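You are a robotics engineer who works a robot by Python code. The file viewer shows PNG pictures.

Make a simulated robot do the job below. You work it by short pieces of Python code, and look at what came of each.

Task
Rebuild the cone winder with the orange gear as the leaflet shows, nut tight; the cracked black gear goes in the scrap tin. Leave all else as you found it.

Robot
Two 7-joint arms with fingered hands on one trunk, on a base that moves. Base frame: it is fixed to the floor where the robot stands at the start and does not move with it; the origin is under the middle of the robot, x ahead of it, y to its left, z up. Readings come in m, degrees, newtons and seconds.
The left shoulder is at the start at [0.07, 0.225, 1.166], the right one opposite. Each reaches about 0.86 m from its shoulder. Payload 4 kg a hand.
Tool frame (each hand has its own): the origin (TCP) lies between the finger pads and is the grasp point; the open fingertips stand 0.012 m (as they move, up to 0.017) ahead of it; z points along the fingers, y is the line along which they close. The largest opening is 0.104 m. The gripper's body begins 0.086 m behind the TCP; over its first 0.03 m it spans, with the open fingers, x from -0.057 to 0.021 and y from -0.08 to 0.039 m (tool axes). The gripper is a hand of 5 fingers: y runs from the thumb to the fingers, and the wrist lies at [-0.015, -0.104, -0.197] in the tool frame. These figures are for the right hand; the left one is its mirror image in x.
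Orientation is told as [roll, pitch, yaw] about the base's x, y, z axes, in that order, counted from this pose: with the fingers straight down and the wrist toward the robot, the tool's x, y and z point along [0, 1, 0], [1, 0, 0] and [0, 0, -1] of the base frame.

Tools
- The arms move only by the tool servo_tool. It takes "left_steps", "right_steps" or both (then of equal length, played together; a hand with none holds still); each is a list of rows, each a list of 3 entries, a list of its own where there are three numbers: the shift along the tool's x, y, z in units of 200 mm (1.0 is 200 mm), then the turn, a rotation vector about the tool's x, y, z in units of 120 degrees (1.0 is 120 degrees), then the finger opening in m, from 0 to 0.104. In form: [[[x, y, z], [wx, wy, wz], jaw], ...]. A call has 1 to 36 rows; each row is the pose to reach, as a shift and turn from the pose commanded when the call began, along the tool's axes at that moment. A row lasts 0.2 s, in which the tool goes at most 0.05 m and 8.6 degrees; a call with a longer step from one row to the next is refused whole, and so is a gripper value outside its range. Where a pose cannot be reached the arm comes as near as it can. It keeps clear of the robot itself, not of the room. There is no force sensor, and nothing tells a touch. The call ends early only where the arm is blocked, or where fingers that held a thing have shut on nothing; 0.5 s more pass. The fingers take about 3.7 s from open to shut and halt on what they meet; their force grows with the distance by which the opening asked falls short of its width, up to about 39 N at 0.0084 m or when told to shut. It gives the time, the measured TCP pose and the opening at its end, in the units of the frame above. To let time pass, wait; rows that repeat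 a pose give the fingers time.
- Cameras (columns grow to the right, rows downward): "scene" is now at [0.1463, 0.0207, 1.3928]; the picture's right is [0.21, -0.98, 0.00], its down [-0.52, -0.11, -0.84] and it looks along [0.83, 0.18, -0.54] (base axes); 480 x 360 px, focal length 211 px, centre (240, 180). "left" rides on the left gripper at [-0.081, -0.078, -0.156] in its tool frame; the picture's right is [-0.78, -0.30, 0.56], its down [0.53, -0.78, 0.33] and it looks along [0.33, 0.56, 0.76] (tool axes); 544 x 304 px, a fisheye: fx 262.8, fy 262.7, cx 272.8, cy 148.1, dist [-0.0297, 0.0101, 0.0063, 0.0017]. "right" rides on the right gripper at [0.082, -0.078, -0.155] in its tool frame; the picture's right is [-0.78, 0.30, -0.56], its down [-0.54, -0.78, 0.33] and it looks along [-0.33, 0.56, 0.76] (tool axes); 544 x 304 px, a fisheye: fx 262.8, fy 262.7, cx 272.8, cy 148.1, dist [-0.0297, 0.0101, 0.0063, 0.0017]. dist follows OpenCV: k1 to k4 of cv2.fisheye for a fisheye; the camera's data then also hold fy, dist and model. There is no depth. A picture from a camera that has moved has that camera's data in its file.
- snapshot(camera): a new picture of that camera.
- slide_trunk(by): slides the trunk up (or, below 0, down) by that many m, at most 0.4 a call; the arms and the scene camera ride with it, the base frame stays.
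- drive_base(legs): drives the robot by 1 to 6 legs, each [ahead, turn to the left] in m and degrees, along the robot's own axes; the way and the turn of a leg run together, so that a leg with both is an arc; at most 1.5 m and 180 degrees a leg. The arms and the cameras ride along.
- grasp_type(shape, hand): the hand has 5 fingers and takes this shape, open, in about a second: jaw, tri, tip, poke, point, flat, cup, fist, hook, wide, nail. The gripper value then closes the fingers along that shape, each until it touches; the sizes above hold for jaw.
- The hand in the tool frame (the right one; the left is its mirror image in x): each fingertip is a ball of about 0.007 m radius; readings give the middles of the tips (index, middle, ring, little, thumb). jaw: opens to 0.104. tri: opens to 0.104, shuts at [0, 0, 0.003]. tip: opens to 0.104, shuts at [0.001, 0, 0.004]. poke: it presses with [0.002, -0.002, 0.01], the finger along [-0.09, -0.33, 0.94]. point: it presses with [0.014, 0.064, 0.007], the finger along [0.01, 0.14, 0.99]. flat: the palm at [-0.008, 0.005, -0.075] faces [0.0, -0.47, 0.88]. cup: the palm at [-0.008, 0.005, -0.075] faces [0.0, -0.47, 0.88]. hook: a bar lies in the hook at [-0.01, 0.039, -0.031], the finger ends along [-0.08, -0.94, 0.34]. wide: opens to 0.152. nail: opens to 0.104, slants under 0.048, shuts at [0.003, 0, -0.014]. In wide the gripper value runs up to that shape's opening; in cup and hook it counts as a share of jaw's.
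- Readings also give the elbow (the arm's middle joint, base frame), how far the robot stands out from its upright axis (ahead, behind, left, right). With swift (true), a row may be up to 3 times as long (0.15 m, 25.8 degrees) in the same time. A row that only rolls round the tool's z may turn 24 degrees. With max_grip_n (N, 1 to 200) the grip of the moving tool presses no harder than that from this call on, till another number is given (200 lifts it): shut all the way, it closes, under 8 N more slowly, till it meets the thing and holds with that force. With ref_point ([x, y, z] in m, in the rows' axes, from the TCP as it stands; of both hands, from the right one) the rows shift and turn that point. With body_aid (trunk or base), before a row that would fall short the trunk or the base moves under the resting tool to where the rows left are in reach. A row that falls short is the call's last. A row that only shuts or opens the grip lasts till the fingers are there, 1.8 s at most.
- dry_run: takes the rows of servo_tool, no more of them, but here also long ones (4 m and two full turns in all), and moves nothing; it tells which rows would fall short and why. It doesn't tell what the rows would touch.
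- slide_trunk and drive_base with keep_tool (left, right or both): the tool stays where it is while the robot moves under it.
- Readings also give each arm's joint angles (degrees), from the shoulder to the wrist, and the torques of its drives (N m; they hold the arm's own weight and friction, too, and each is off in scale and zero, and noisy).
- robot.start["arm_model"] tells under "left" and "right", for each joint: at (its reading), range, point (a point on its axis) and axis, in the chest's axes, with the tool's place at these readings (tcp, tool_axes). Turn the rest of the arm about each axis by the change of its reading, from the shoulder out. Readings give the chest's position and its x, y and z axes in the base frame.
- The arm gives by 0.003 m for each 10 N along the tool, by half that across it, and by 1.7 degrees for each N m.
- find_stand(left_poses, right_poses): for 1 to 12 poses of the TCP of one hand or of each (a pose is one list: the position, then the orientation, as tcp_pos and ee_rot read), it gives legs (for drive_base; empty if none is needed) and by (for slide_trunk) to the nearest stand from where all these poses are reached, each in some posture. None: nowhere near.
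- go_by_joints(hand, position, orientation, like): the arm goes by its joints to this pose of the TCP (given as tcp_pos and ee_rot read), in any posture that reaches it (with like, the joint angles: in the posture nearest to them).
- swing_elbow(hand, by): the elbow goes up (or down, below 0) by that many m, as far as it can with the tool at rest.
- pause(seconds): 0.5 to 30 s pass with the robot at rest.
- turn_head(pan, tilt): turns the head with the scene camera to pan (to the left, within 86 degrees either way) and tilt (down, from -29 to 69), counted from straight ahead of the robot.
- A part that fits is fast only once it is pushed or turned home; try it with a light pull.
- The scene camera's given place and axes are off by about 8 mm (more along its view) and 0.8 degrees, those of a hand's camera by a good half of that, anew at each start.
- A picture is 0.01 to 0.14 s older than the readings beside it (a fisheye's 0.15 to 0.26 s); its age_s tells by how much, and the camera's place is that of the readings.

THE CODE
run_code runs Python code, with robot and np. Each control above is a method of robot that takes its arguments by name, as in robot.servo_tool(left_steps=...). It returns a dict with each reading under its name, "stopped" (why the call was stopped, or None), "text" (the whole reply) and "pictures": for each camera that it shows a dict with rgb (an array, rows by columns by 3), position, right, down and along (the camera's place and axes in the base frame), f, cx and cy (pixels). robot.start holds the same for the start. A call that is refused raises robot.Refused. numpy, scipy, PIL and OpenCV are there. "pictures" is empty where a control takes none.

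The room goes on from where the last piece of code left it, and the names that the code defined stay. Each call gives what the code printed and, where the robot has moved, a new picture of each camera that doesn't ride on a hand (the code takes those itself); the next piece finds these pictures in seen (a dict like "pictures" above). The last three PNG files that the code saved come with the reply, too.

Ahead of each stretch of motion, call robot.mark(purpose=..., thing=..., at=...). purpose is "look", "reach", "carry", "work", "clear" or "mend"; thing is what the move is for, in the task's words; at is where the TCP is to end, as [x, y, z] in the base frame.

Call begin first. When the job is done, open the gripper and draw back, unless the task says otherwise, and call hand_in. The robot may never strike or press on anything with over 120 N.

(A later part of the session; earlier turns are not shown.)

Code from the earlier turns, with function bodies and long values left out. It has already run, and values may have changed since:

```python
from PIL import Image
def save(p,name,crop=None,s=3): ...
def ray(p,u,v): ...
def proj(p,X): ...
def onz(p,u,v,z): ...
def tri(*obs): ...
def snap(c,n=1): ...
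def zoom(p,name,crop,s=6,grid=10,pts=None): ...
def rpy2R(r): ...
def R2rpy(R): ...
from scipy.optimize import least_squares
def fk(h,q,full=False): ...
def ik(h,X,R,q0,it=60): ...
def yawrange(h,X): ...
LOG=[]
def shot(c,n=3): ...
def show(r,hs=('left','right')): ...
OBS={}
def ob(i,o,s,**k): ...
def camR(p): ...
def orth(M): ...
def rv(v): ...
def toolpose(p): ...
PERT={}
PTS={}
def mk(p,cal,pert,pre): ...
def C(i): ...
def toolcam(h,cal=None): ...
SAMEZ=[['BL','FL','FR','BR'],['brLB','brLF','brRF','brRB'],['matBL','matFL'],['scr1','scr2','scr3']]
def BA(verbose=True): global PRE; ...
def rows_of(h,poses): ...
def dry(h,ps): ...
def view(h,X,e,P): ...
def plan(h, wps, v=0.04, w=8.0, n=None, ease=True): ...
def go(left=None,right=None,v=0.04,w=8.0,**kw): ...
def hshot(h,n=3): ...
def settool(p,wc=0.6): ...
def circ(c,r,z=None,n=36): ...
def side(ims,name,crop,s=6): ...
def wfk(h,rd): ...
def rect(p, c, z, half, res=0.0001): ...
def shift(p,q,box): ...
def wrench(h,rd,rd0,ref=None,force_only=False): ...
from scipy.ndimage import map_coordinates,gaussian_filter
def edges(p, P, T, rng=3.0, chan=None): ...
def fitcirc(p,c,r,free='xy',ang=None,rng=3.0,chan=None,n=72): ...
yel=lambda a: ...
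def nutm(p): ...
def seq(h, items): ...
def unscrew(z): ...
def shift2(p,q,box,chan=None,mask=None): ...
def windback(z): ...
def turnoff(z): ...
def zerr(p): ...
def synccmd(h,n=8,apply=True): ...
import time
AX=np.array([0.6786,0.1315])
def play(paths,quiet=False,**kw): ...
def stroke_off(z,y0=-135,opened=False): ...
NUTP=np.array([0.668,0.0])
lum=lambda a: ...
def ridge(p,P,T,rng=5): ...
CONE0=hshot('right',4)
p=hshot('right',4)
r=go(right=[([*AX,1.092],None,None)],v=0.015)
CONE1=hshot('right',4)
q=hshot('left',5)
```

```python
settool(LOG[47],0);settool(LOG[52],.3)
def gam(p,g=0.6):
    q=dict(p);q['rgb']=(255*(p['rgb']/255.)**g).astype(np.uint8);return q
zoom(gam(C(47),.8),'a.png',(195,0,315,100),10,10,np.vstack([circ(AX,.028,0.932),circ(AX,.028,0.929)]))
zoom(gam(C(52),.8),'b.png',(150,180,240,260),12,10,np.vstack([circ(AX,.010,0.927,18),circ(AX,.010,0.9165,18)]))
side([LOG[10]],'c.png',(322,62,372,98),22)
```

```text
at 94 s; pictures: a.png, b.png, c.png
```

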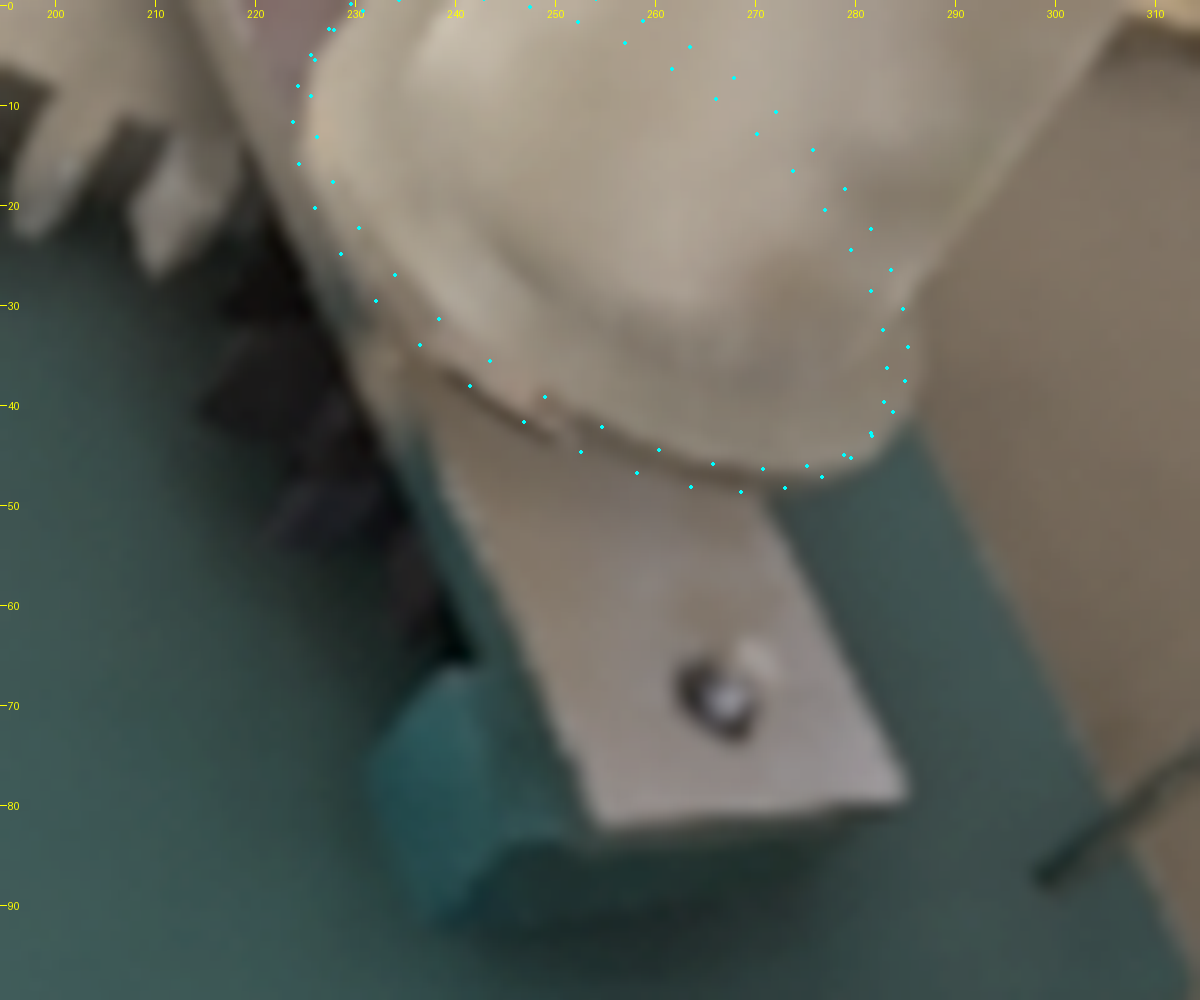

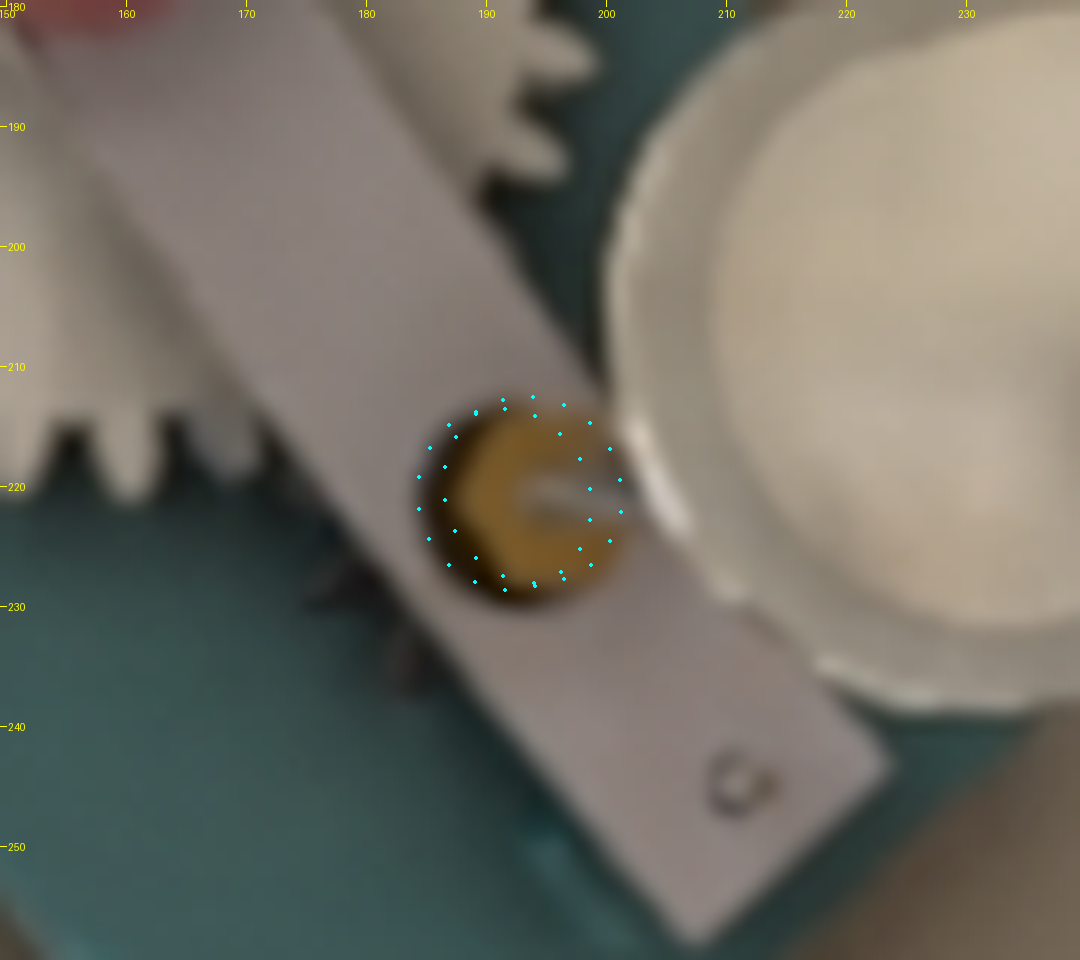

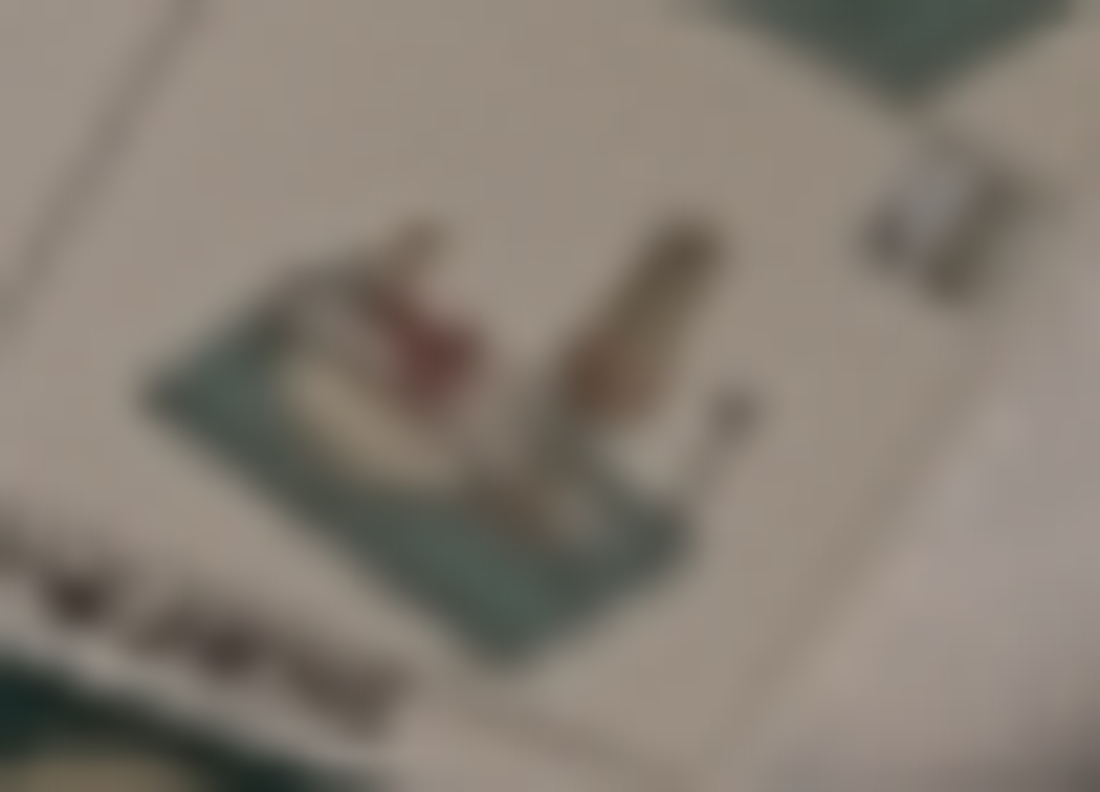

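```python
CONEP=np.array([0.705,-0.062])
robot.mark(purpose='carry',thing='cone',at=[*CONEP,0.941])
r=play({'right':seq('right',[([([0.684,0.09,1.095],None,None),([0.695,0.01,1.08],None,None),([0.703,-0.05,1.02],None,None),([*CONEP,0.965],None,None)],dict(v=0.03)),([([*CONEP,0.9465],None,None)],dict(v=0.007,ease=False))])})
p=hshot('right',4);print(zerr(p))
print({k:shift2(CONE1,p,b_) for k,b_ in dict(hole=(260,180,282,204),flange=(204,180,225,230)).items()})
side([CONE1,p],'a.png',(190,150,310,250),6);save(p,'b.png',None,2)
```

```text
right t 97.2 cmd [ 0.705  -0.062   0.9465] [ 0.  0. 35.] err mm [0.2 0.7 2.5] deg [ 0.23 -0.33 -0.1 ] w 0.0279 
   q [88.1, 65.1, -115.3, 117.9, -137.8, 40.1, -122.9] tau [14.06, -0.74, 2.54, -0.31, -0.48, 0.12, 0.0] chest z 1.2857
pic 54 right cam-derived minus cmd [0.8 0.3 3. ] [ 0.28 -0.29 -0.2 ]
0.002671579212741526
{'hole': array([0.75, 0.23, 0.99]), 'flange': array([ 1.71, -1.54,  0.93])}
at 97 s; pictures: scene, a.png, b.png
```

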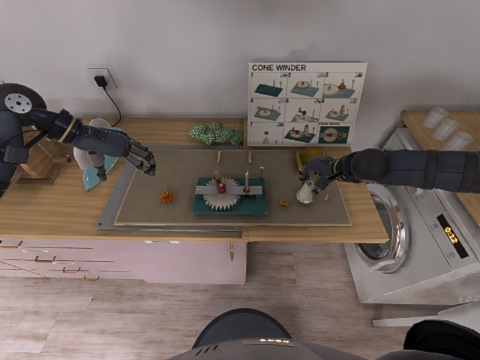

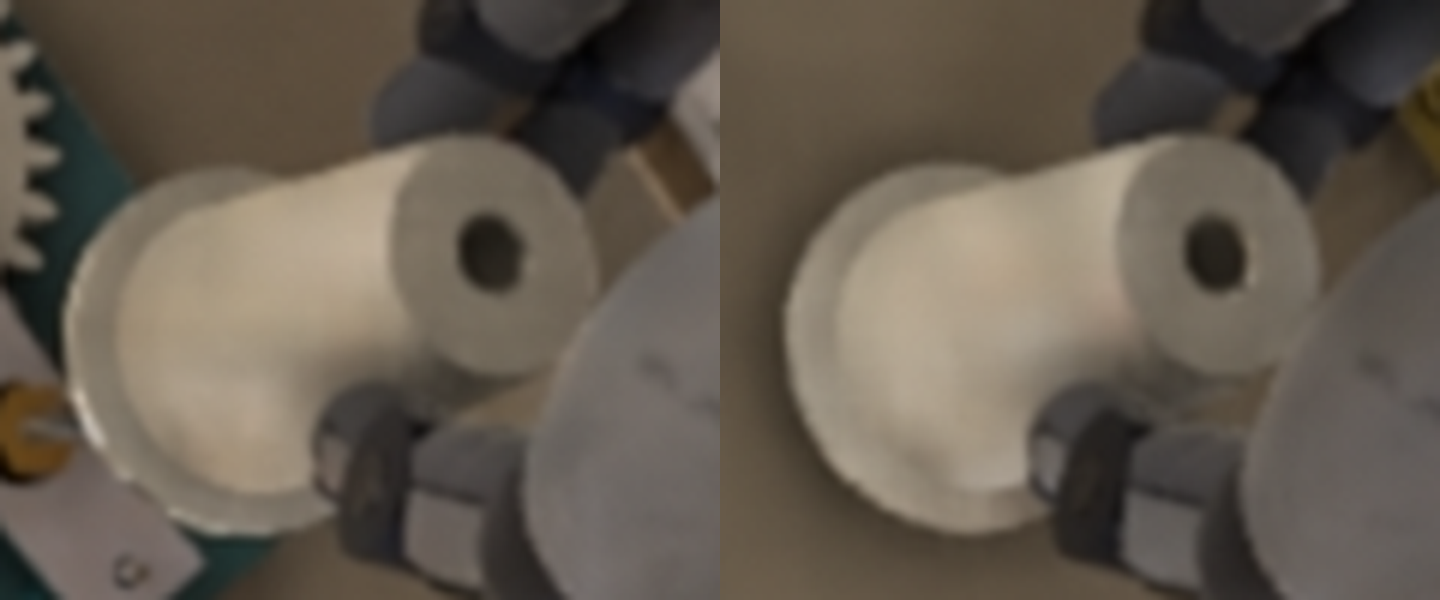

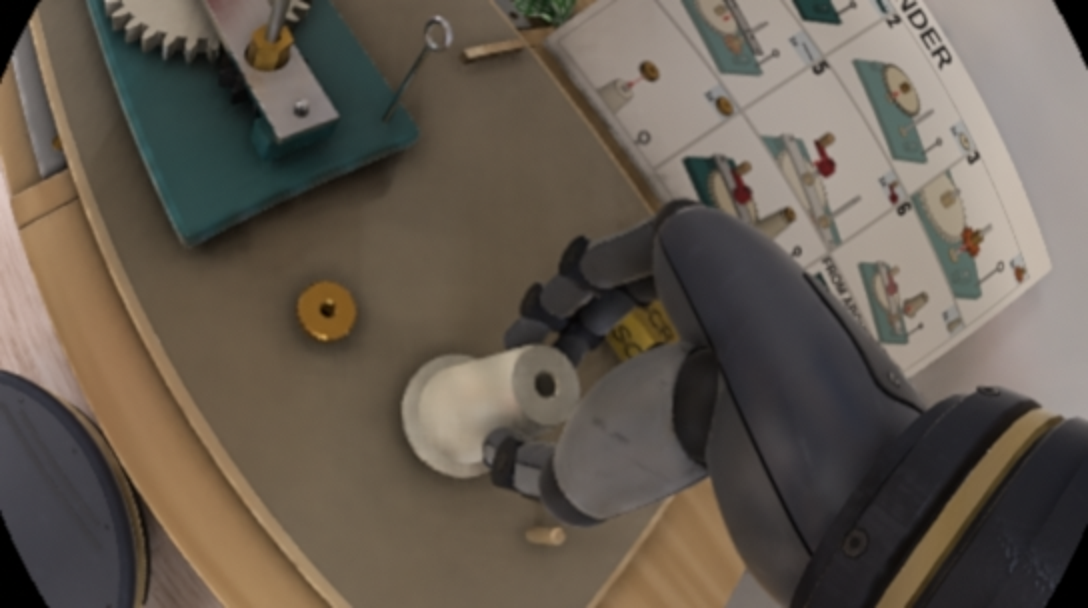

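```python
robot.mark(purpose='clear',thing='cone',at=[*CONEP,1.0])
r=play({'right':seq('right',[([([*CONEP,0.9488],None,None)],{}),([(None,None,0.052)],{})])})
CONEPARK=hshot('right',4);print(zerr(CONEPARK))
print({k:shift2(CONE1,CONEPARK,b_) for k,b_ in dict(hole=(260,180,282,204),flange=(204,180,225,230)).items()})
settool(CONEPARK,.4)
side([CONE1,CONEPARK],'a.png',(190,150,310,250),6)
zoom(gam(C(CONEPARK),.8),'b.png',(40,0,240,135),7)
side([CONEPARK],'c.png',(330,0,530,190),6)
```

```text
right t 99.0 cmd [ 0.705  -0.062   0.9488] [ 0.  0. 35.] err mm [ 0.  -0.2 -0.7] deg [ 0.2  -0.11 -0.1 ] w 0.0519 
   q [88.2, 65.2, -115.4, 117.9, -137.5, 40.1, -123.1] tau [17.13, -0.55, 4.04, -0.22, -0.89, -0.3, 0.05] chest z 1.2848
pic 55 right cam-derived minus cmd [0.4 0.4 0.5] [ 0.15  0.01 -0.19]
-0.0005041295587271399
{'hole': array([ 1.28, -0.84,  0.99]), 'flange': array([ 1.73, -2.7 ,  0.92])}
at 99 s; pictures: scene, a.png, b.png, c.png
```

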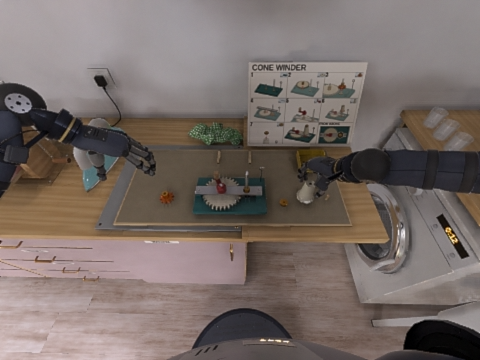

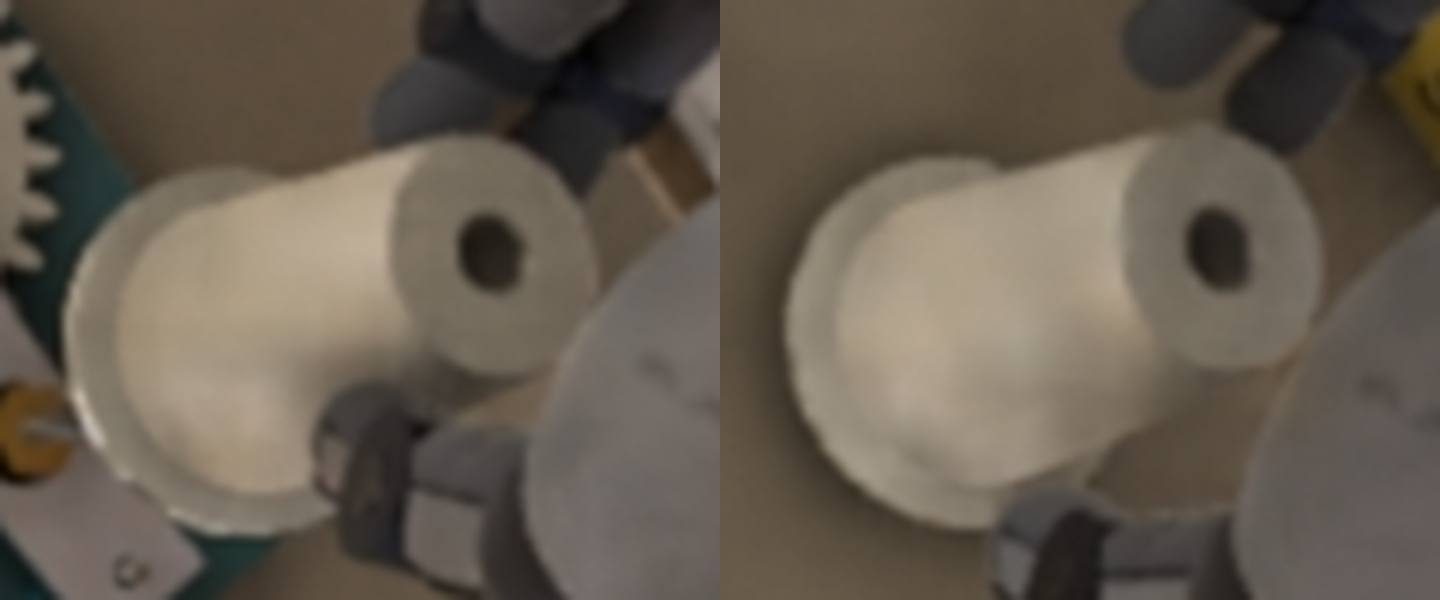

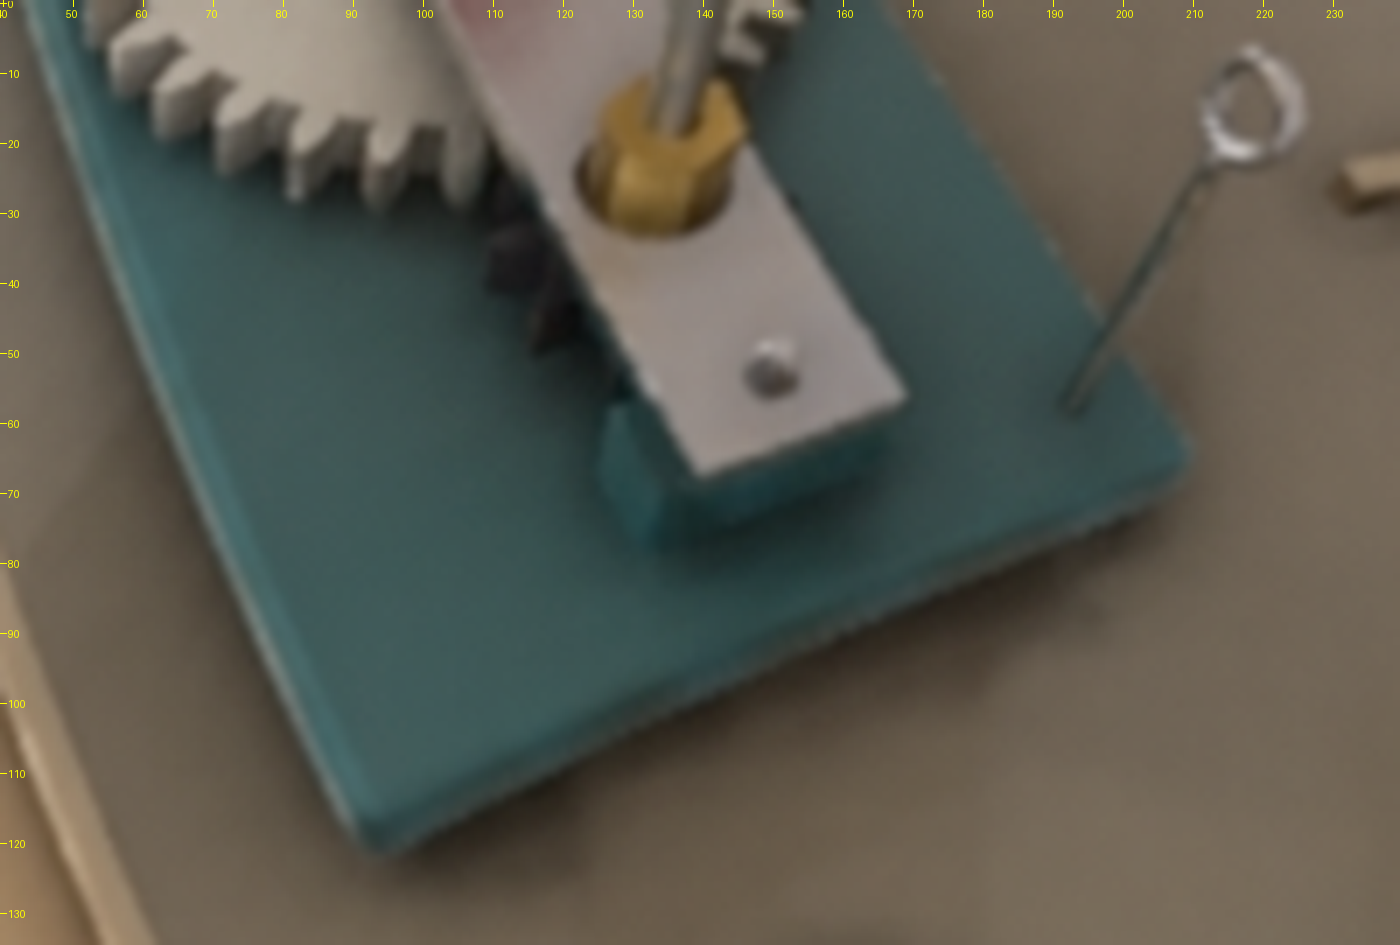

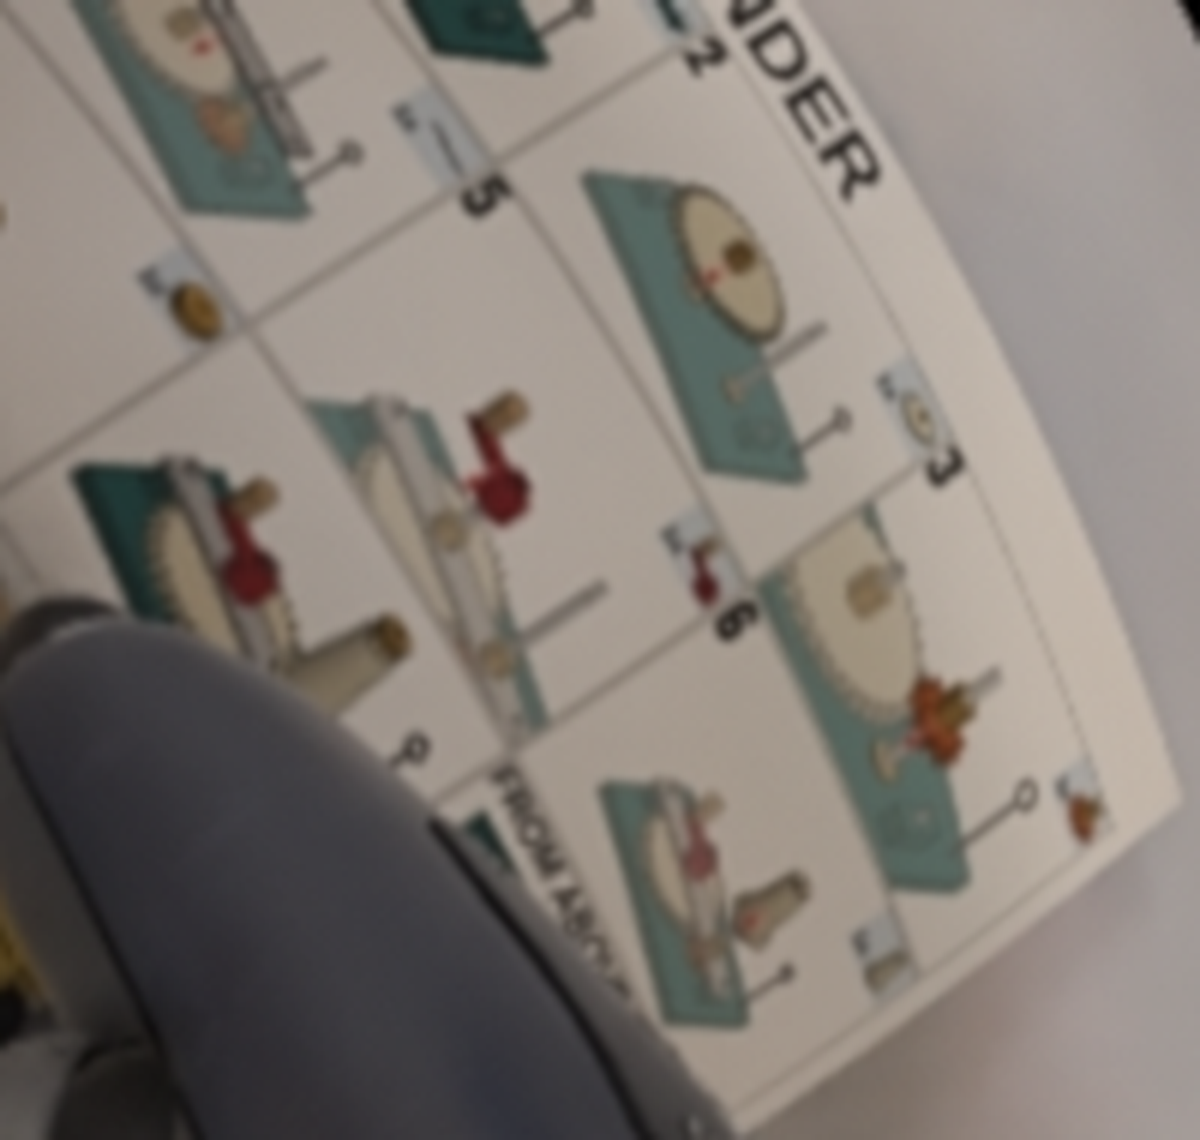

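```python
ob(55,(40,0),7,brRF=(700,477),brRB=(910,395),FR=(372,826),BR=(1196,452),pinR=(772,372),eye=(1252,104))
ob(44,(90,0),5,brRF=(721,507),brRB=(873,484),FR=(420,700),BR=(1024,548),pinR=(783,441),eye=(1166,338))
ob(47,(195,0),10,brRF=(595,829),brRB=(912,795),pinR=(717,700))
ob(52,(150,180),12,brRF=(695,948),brRB=(898,764),pinR=(737,783))
zoom(C(48),'a.png',(70,30,290,300),5)
zoom(C(52),'b.png',(50,60,240,280),6)
```

```text
at 99 s; pictures: a.png, b.png
```

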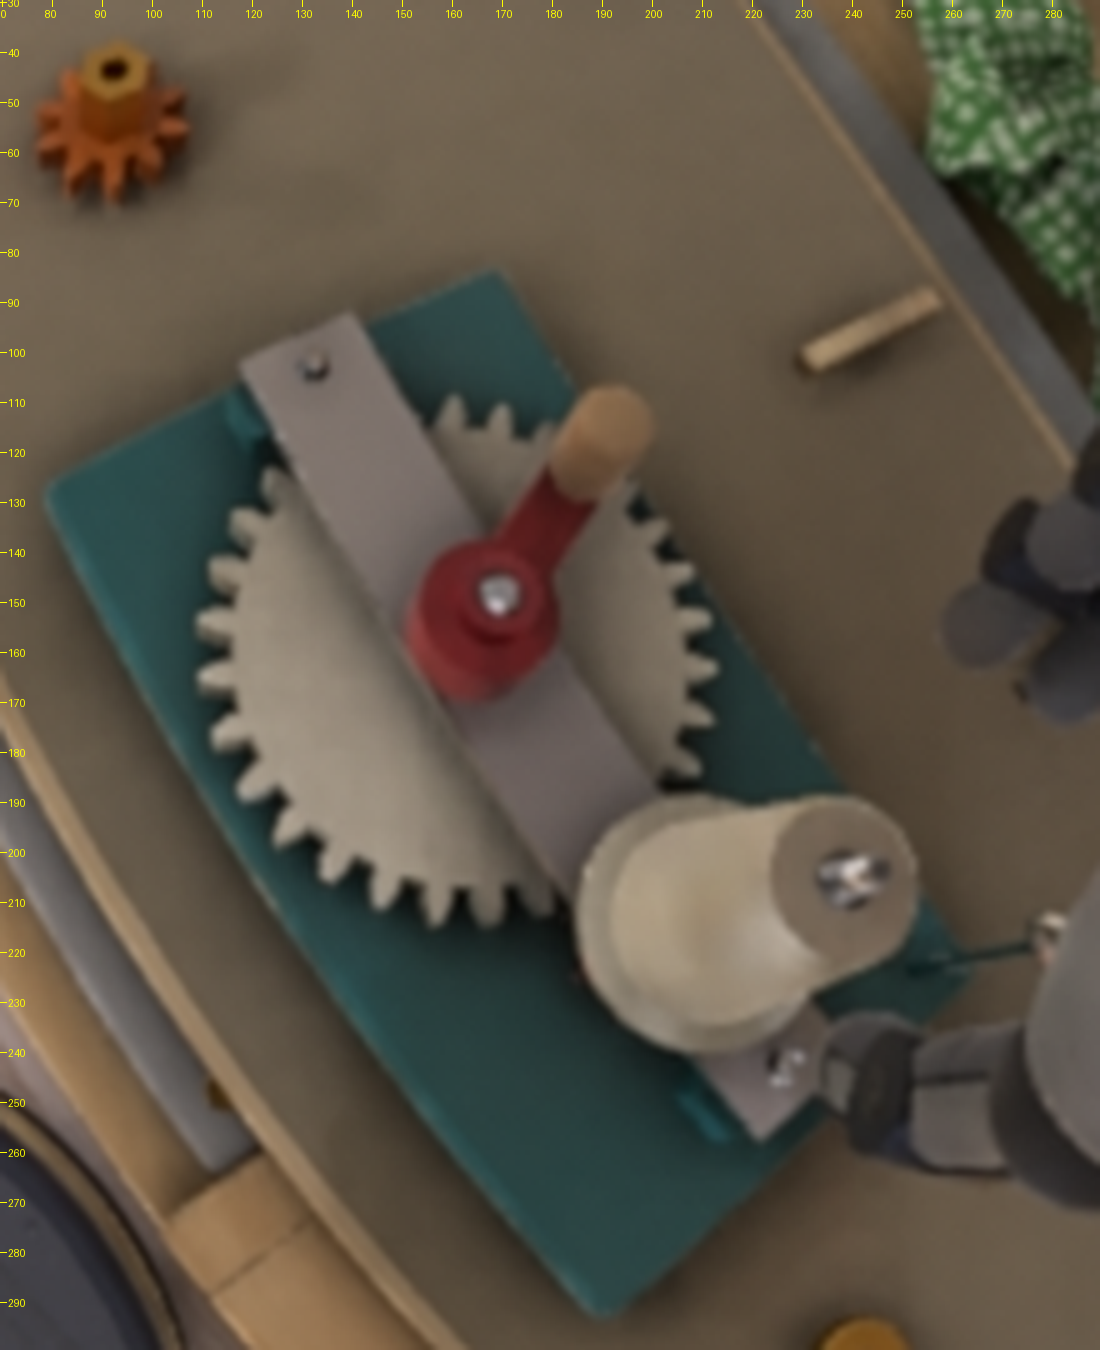

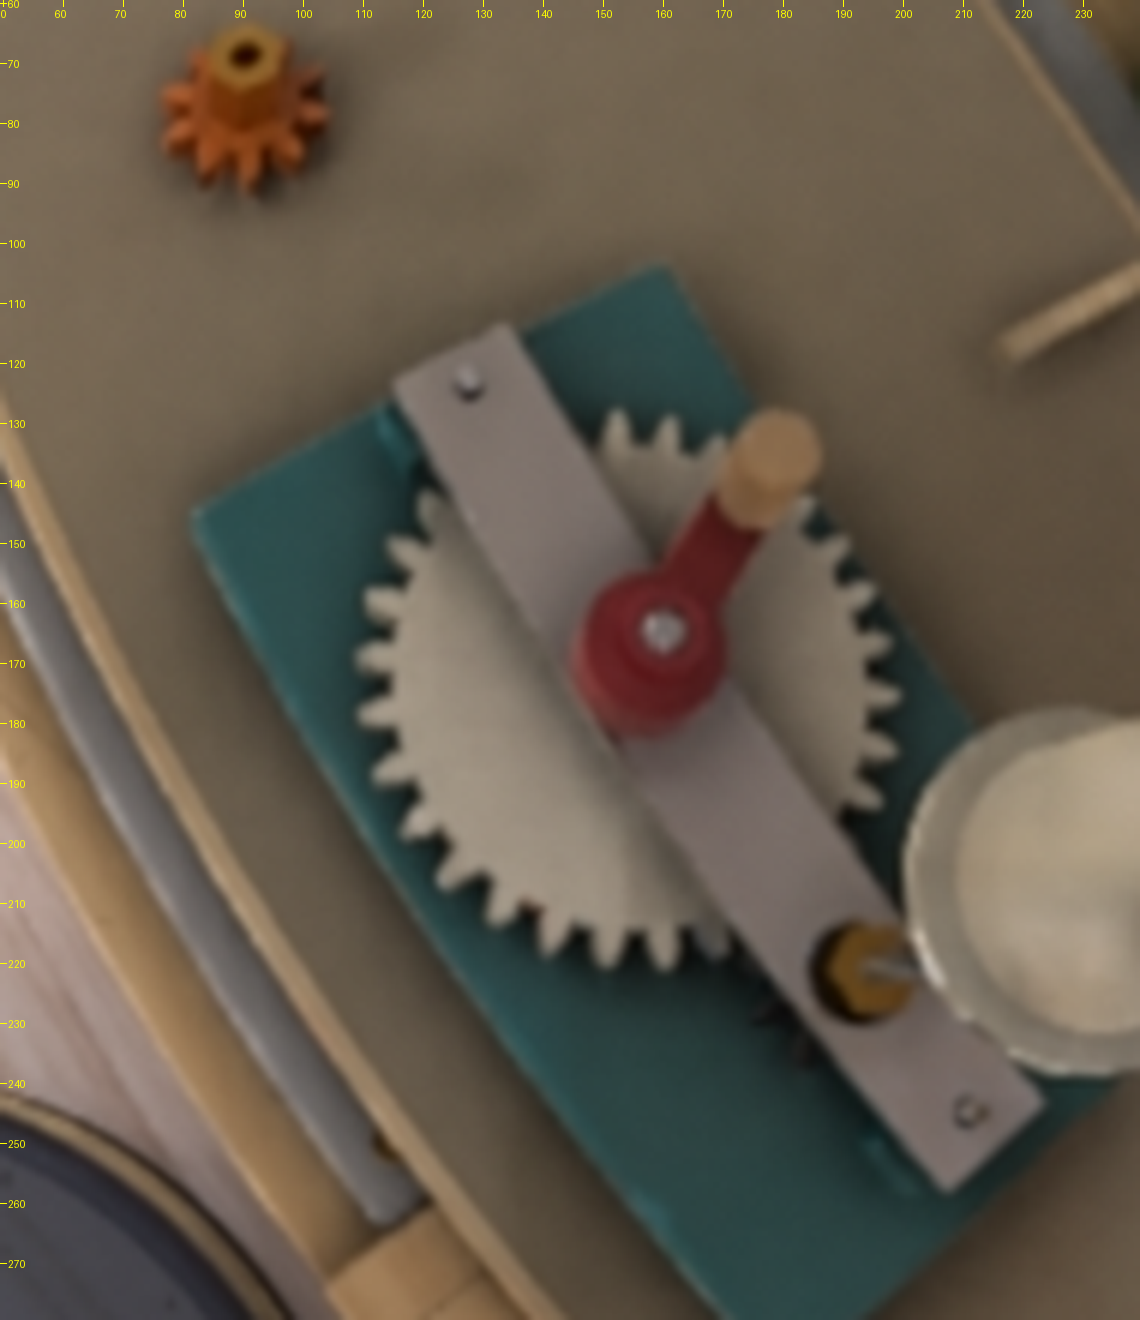

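```python
ob(48,(70,30),5,org=(115,68),BL=(497,265),FL=(44,485),FR=(604,1321),BR=(977,978),brLB=(350,310),brLF=(238,363),brRF=(760,1142),shaft=(500,594),pinL=(314,366),r1b=(808,361),r1a=(936,295),knob2=(616,422))
ob(52,(50,60),6,org=(245,54),BL=(665,261),FL=(189,511),brLB=(505,321),brLF=(391,381),shaft=(664,630),pinL=(468,385),knob2=(780,451),r1b=(1006,350))
ob(11,(270,0),7,r1a=(60,370),r1b=(193,380),r2a=(213,114))
ob(14,(20,175),14,r2a=(180,254),r2b=(832,345))
ob(14,(190,35),20,peg=(397,240));OBS[(2,'peg')]=(275,149.3);OBS[(9,'peg')]=(327.5,195)
SAMEZ.append(['r1a','r1b','r2a','r2b'])
t0=time.time();BA();print(time.time()-t0)
def gearpts(c,z,ph,N=30,ra=0.064,rf=0.055,wt=0.0012,wr=0.0036):
    P=[]
    for k in range(N):
        a=np.radians(ph+360*k/N);u=np.array([np.cos(a),np.sin(a),0]);t=np.array([-u[1],u[0],0]);c3=np.array([c[0],c[1],z])
        P+=[c3+rf*u-wr*t,c3+ra*u-wt*t,c3+ra*u+wt*t,c3+rf*u+wr*t]
    return np.array(P)
def hexpts(c,z,ph,R=0.0104,n=4):
    a=np.radians(ph+60*np.arange(7));V=np.stack([c[0]+R*np.cos(a),c[1]+R*np.sin(a),np.full(7,z)],1)
    return np.vstack([V[i]+(V[i+1]-V[i])*t for i in range(6) for t in np.arange(n)/n])
SH=PTS['shaft'][:2].copy()
Image.fromarray(np.hstack([rect(C(i),SH,0.907,0.075,0.0003) for i in (21,48,52)])).save('a.png')
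Image.fromarray(np.hstack([rect(gam(C(i),.8),AX,0.928,0.02,0.0001) for i in (52,55,53)])).save('b.png')
```

```text
scene [-6.1  5.3  1. ] [-0.24 -0.54  0.09] +- [3.  3.6 2. ] [0.31 0.25 0.18]
left [ 1.7 -2.5  3.8] [-0.4  -0.02  0.38] +- [1.  0.7 1. ] [0.16 0.13 0.12]
right [-6.7  2.5 -2.5] [ 0.35  0.01 -0.34] +- [0.5 0.5 0.5] [0.09 0.1  0.09]
pre [-0.0022 -0.     -0.0024] cost 140.90673703306547 364
BL [0.7182 0.3105 0.8956] [0.5 0.5 0.7]
FL [0.5819 0.2872 0.8953] [0.5 0.4 0.6]
FR [0.6211 0.0578 0.8955] [0.3 0.3 0.6]
BR [0.7571 0.0813 0.8956] [0.4 0.4 0.7]
brLB [0.6668 0.298  0.9169] [0.5 0.4 0.6]
brLF [0.6354 0.2925 0.9169] [0.5 0.4 0.6]
brRF [0.6709 0.08   0.9168] [0.3 0.3 0.6]
brRB [0.7029 0.0855 0.9172] [0.3 0.3 0.6]
shaft [0.6651 0.2113 0.9448] [0.3 0.3 0.6]
sp [0.6782 0.1318 1.0113] [0.3 0.4 0.7]
knob [0.658  0.2512 0.9596] [0.5 0.4 1. ]
org [0.6244 0.3922 0.9115] [0.6 0.5 0.8]
matBL [0.831  0.5805 0.8789] [1.8 1.9 2. ]
scr1 [0.8459 0.6246 0.8752] [2.  2.2 2. ]
scr2 [0.914  0.1993 0.8754] [1.5 0.8 2. ]
matFL [0.5078 0.5235 0.8789] [1.3 1.3 2. ]
r1a [0.8632 0.2708 0.8912] [1.2 0.8 1.4]
r1b [0.8037 0.2597 0.8913] [0.9 0.6 1.4]
r2a [0.8823 0.1518 0.8912] [0.9 0.6 1.4]
r2b [0.8227 0.1418 0.8912] [0.7 0.6 1.4]
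eye [0.7375 0.0915 0.9645] [0.4 0.3 0.6]
peg [ 0.7121 -0.1302  0.9039] [0.8 1.2 1.4]
pinL [0.6526 0.2853 0.9177] [0.5 0.6 1.1]
nut1 [0.6787 0.1314 1.0116] [0.4 0.4 0.7]
pinR [0.6851 0.0925 0.9183] [0.4 0.3 0.6]
knob2 [0.6986 0.2333 0.9611] [3.7 2.5 7.5]
res 2 FR [0.  1.5]
res 2 knob [-0.4  1.3]
res 5 BR [-1.1  0.5]
res 8 FR [-0.7  1.2]
res 21 FR [1.3 0.3]
res 44 BR [0.4 2. ]
res 48 BR [ 0.2 -1.5]
3.4471797943115234
at 99 s; pictures: a.png, b.png
```

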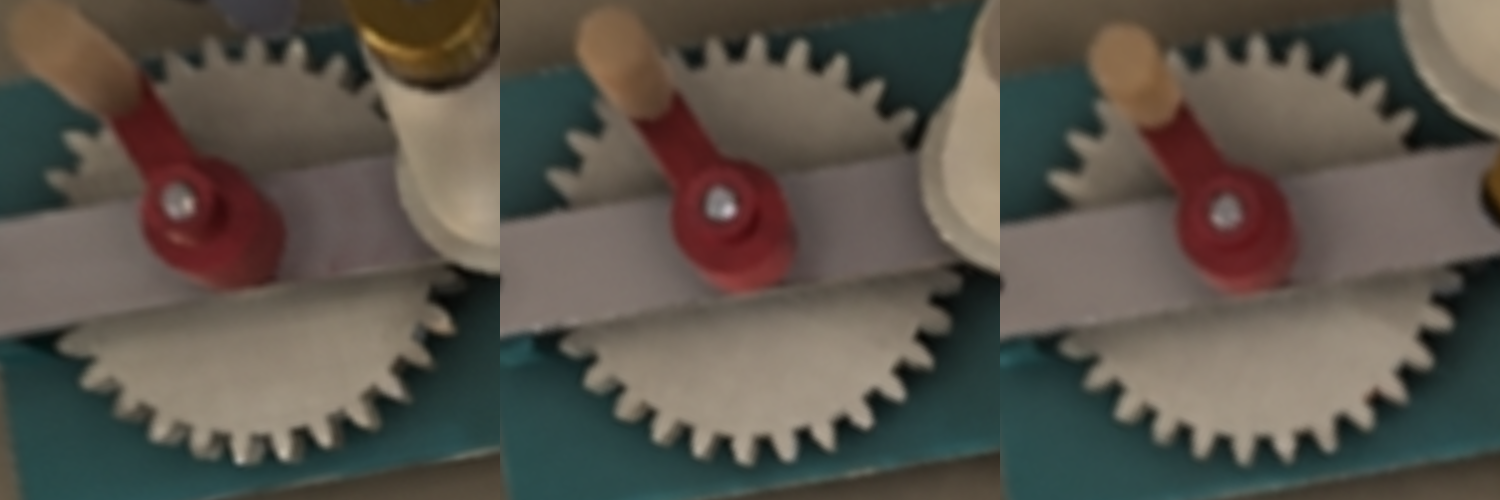

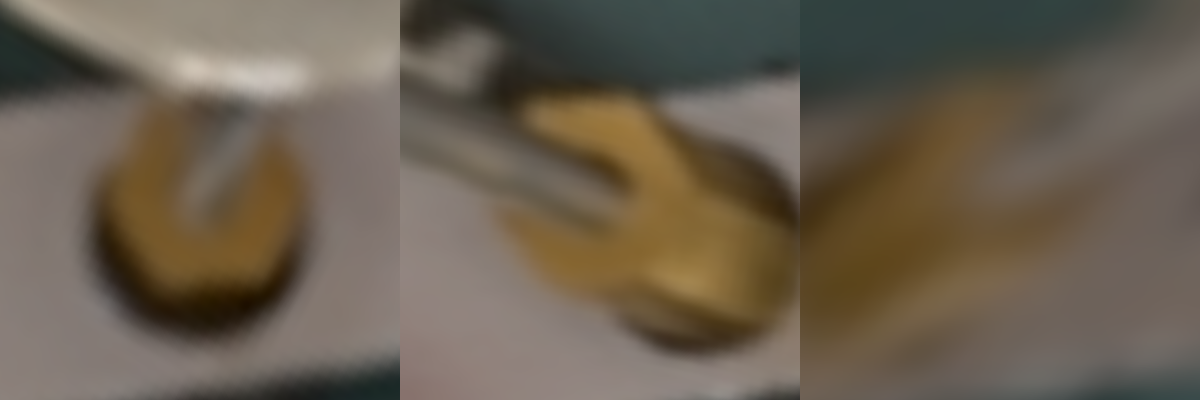

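```python
def fitmodel(pics,model,x0,rng=2.5,chan=None,its=3,gmin=4,scale=None):
    # model(x,p) -> points, tangents
    x=np.array(x0,float)
    for it in range(its):
        D=[]
        for p in pics:
            P,T=model(x,p);E,n,ok,g=edges(p,P,T,rng if it==0 else min(rng,1.5),chan);D.append((p,E,n,ok&(g>gmin)))
        f=lambda x:np.concatenate([((proj(p,model(x,p)[0])-E)*n).sum(1)[ok] for p,E,n,ok in D])
        s=least_squares(f,x,loss='cauchy',f_scale=.3,x_scale='jac');x=s.x
    return x,round(float(np.median(np.abs(s.fun))),2),len(s.fun)
def poly(V,ts=(.25,.4,.5,.6,.75),sel=None):
    V=np.array(V);W=np.roll(V,-1,0);I=range(len(V)) if sel is None else sel
    return np.array([V[i]+(W[i]-V[i])*t for i in I for t in ts]),np.array([(W[i]-V[i])/np.linalg.norm(W[i]-V[i]) for i in I for t in ts])
def faredges(V,p,thr=0.0):
    # edges of a convex, anticlockwise top face whose side face the camera doesn't see
    W=np.roll(V,-1,0);T=W-V;N=np.stack([T[:,1],-T[:,0],0*T[:,0]],1);N/=np.linalg.norm(N,axis=1)[:,None]
    d=p['position']-(V+W)/2;d/=np.linalg.norm(d,axis=1)[:,None]
    return [i for i in range(len(V)) if N[i]@d[i]<thr]
V0=hexpts(AX,0.929,31,n=1)
print(fitmodel([C(52),C(55)],lambda x,p:poly(hexpts(x[:2],x[2],x[3],x[4],1),sel=range(5) if p['id']==52 else faredges(V0,p,.05)),[*AX,0.929,31,0.0104]))
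def gearmodel(c,z,ph,N,ks,m=0.004):
    rp=m*N/2;P=[];T=[]
    rb=rp*np.cos(np.radians(20));inv=lambda a:np.tan(a)-a
    def half(r): return np.pi/(2*N)-0.0004/rp+inv(np.radians(20))-inv(np.arccos(min(1,rb/r)))
    for k in ks:
        a=np.radians(ph+360*k/N)
        for r in (rp-0.001,rp+0.0005,rp+0.002):
            for s in (-1,1):
                f=lambda r:np.array([c[0]+r*np.cos(a+s*half(r)),c[1]+r*np.sin(a+s*half(r)),z])
                P.append(f(r));t=f(r+1e-4)-f(r);T.append(t/np.linalg.norm(t))
    return np.array(P),np.array(T)
ks=[-4,-3,-2,-1,0,1,5,11,12,13,14,15,16,17,18,19,20]
print(fitmodel([C(21),C(48),C(52)],lambda x,p:gearmodel(x[:2],x[2],x[3],30,ks),[*SH,0.907,-2],rng=1.5))
def phase(p,c,z,N,r,angs=(0,360),chan=None):
    n=int(round((angs[1]-angs[0])/(360/N)));a=np.radians(angs[0]+np.arange(n*24)/24*360/N);acc=0
    im=p['rgb'].astype(float).mean(2) if chan is None else chan(p['rgb'].astype(float))
    for rr in r:
        uv=proj(p,np.stack([c[0]+rr*np.cos(a),c[1]+rr*np.sin(a),np.full(len(a),z)],1));v=map_coordinates(im,[uv[:,1],uv[:,0]],order=3)
        acc=acc+((v-v.mean())*np.exp(1j*N*a)).mean()
    return round(float(np.degrees(np.angle(acc))/N),2)
for i in (21,48,52): print(i,[phase(C(i),SH,0.908,30,(.059,.061),a) for a in ((-42,18),(126,246))])
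K=onz(C(52),*OBS[(52,'knob2')],0.9596);print(K,np.degrees(np.arctan2(*(K[:2]-SH)[::-1])),np.linalg.norm(K[:2]-SH))
M=np.vstack([circ(SH,.015,0.919),circ(SH,.015,0.936),circ(SH,.008,0.943,18),circ(K,.009,0.9596,18),circ(K,.009,0.936,18)])
settool(LOG[53],.3);PERT[53]=PERT[13]
zoom(C(21),'a.png',(185,95,275,165),10,10,M);zoom(C(53),'b.png',(230,70,300,125),12,10,M)
```

```text
(array([ 0.6789,  0.1309,  0.9292, 33.067 ,  0.0107]), 0.06, 33)
(array([ 0.6647,  0.2108,  0.9094, -2.0813]), 0.1, 295)
21 [-2.13, -1.76]
48 [-2.15, -1.85]
52 [-2.4, -1.74]
[0.6992 0.2336 0.9596] 33.22996458687314 0.040834824170124864
at 99 s; pictures: a.png, b.png
```

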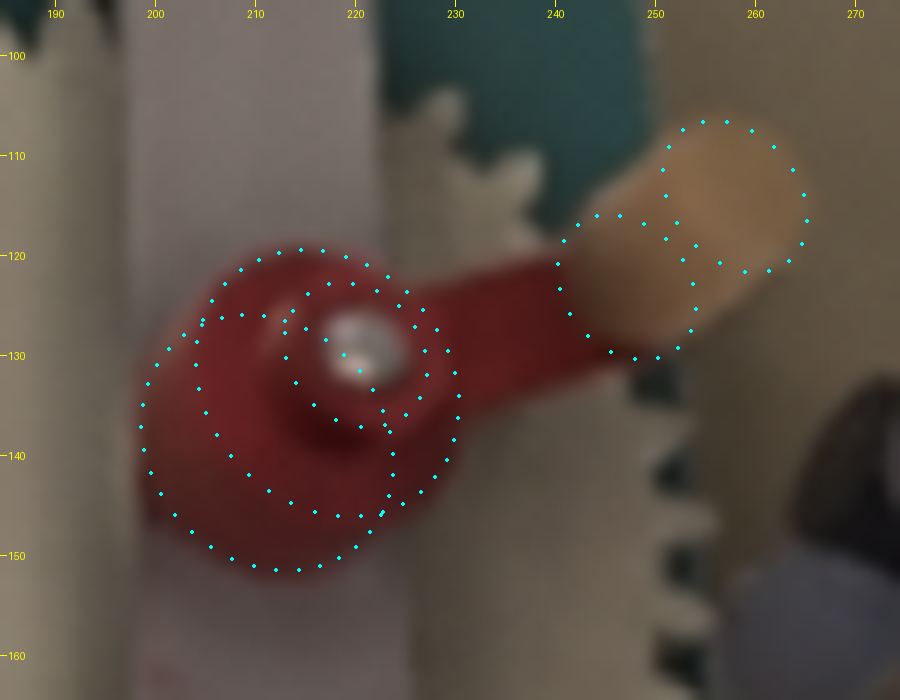

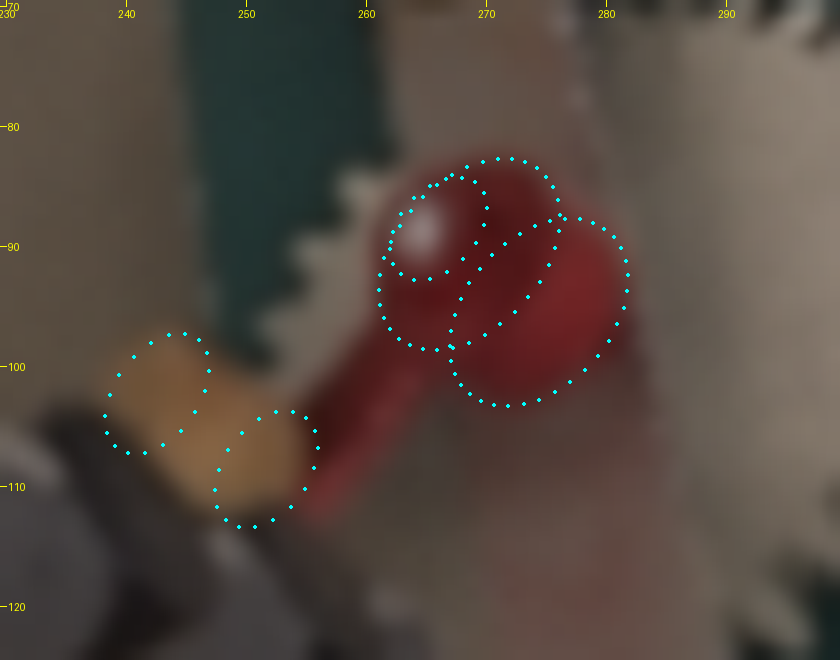

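```python
HEXB=33.0;GPH0=-2.0;CRK0=33.2
SH=np.array([0.6650,0.2108])
def tilt(yaw,rho): return rpy2R([0,0,yaw])@rv([0,np.radians(rho),0])
def tcp_for(c,R,off=(0,0,0.0033)): return np.array(c)-R@np.array(off)
RC=tilt(-72,20);XC=tcp_for([*SH,0.928],RC)
def dryp(h,path):
    r=robot.dry_run(**{h+'_steps':rows_of(h,path[:36])});print(r['text'].split('\n')[0])
pl=plan('left',[([0.645,0.27,1.03],tilt(-72,15),0.05),(XC+[0,0,0.06],RC,0.05),(XC,RC,0.05)]);dryp('left',pl)
robot.mark(purpose='reach',thing='crank',at=XC.tolist())
r=robot.grasp_type(shape='tri',hand='left')
r=go(left=[([0.64,0.28,1.03],tilt(-72,15),0.05),(XC+[-0.003,0.018,0.065],RC,0.05)],right=[([*CONEP,1.0],None,None),([0.695,-0.02,1.04],None,None)],v=0.02)
print(r['left_fingertips'])
q=hshot('left',4);p=hshot('right',4);settool(q,.4);settool(p,.4)
save(q,'a.png',None,2);zoom(C(q),'b.png',(230,60,430,290),6,10,np.array([PTS[k] for k in ('shaft','sp','FL','FR','BL','BR','brLB','brLF','brRB','brRF')]));save(p,'c.png',None,2)
```

```text
every row is in reach
left t 103.0 cmd [0.6609 0.2285 0.9961] [ 20.   0. -72.] err mm [ 0.3 -0.1 -0.3] deg [-0.  0. -0.] w 0.0497 
   q [41.1, 28.0, -43.8, 106.2, 58.5, -73.1, -41.6] tau [14.06, 1.91, 5.84, 4.31, -0.03, 0.97, 0.07] chest z 1.2865
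right t 103.0 cmd [ 0.695 -0.02   1.04 ] [ 0.  0. 35.] err mm [0.3 0.5 0.1] deg [ 0.2  -0.11 -0.1 ] w 0.0523 
   q [99.7, 61.7, -111.2, 124.2, -124.4, 51.9, -123.7] tau [17.24, -2.14, 4.14, -1.15, -0.97, -0.38, 0.02] chest z 1.2865
[[-0.0089, 0.0325, 0.0042], [0.0094, 0.032, 0.0032], [0.0256, -0.0068, -0.0547], [0.0378, -0.0086, -0.0614], [0.0, -0.0324, 0.0032]]
pic 56 left cam-derived minus cmd [-1.3  0.3 -0.3] [ 0.1  -0.15  0.08]
pic 57 right cam-derived minus cmd [ 0.9 -0.1  1.7] [ 0.15 -0.07 -0.22]
at 103 s; pictures: scene, a.png, b.png, c.png
```

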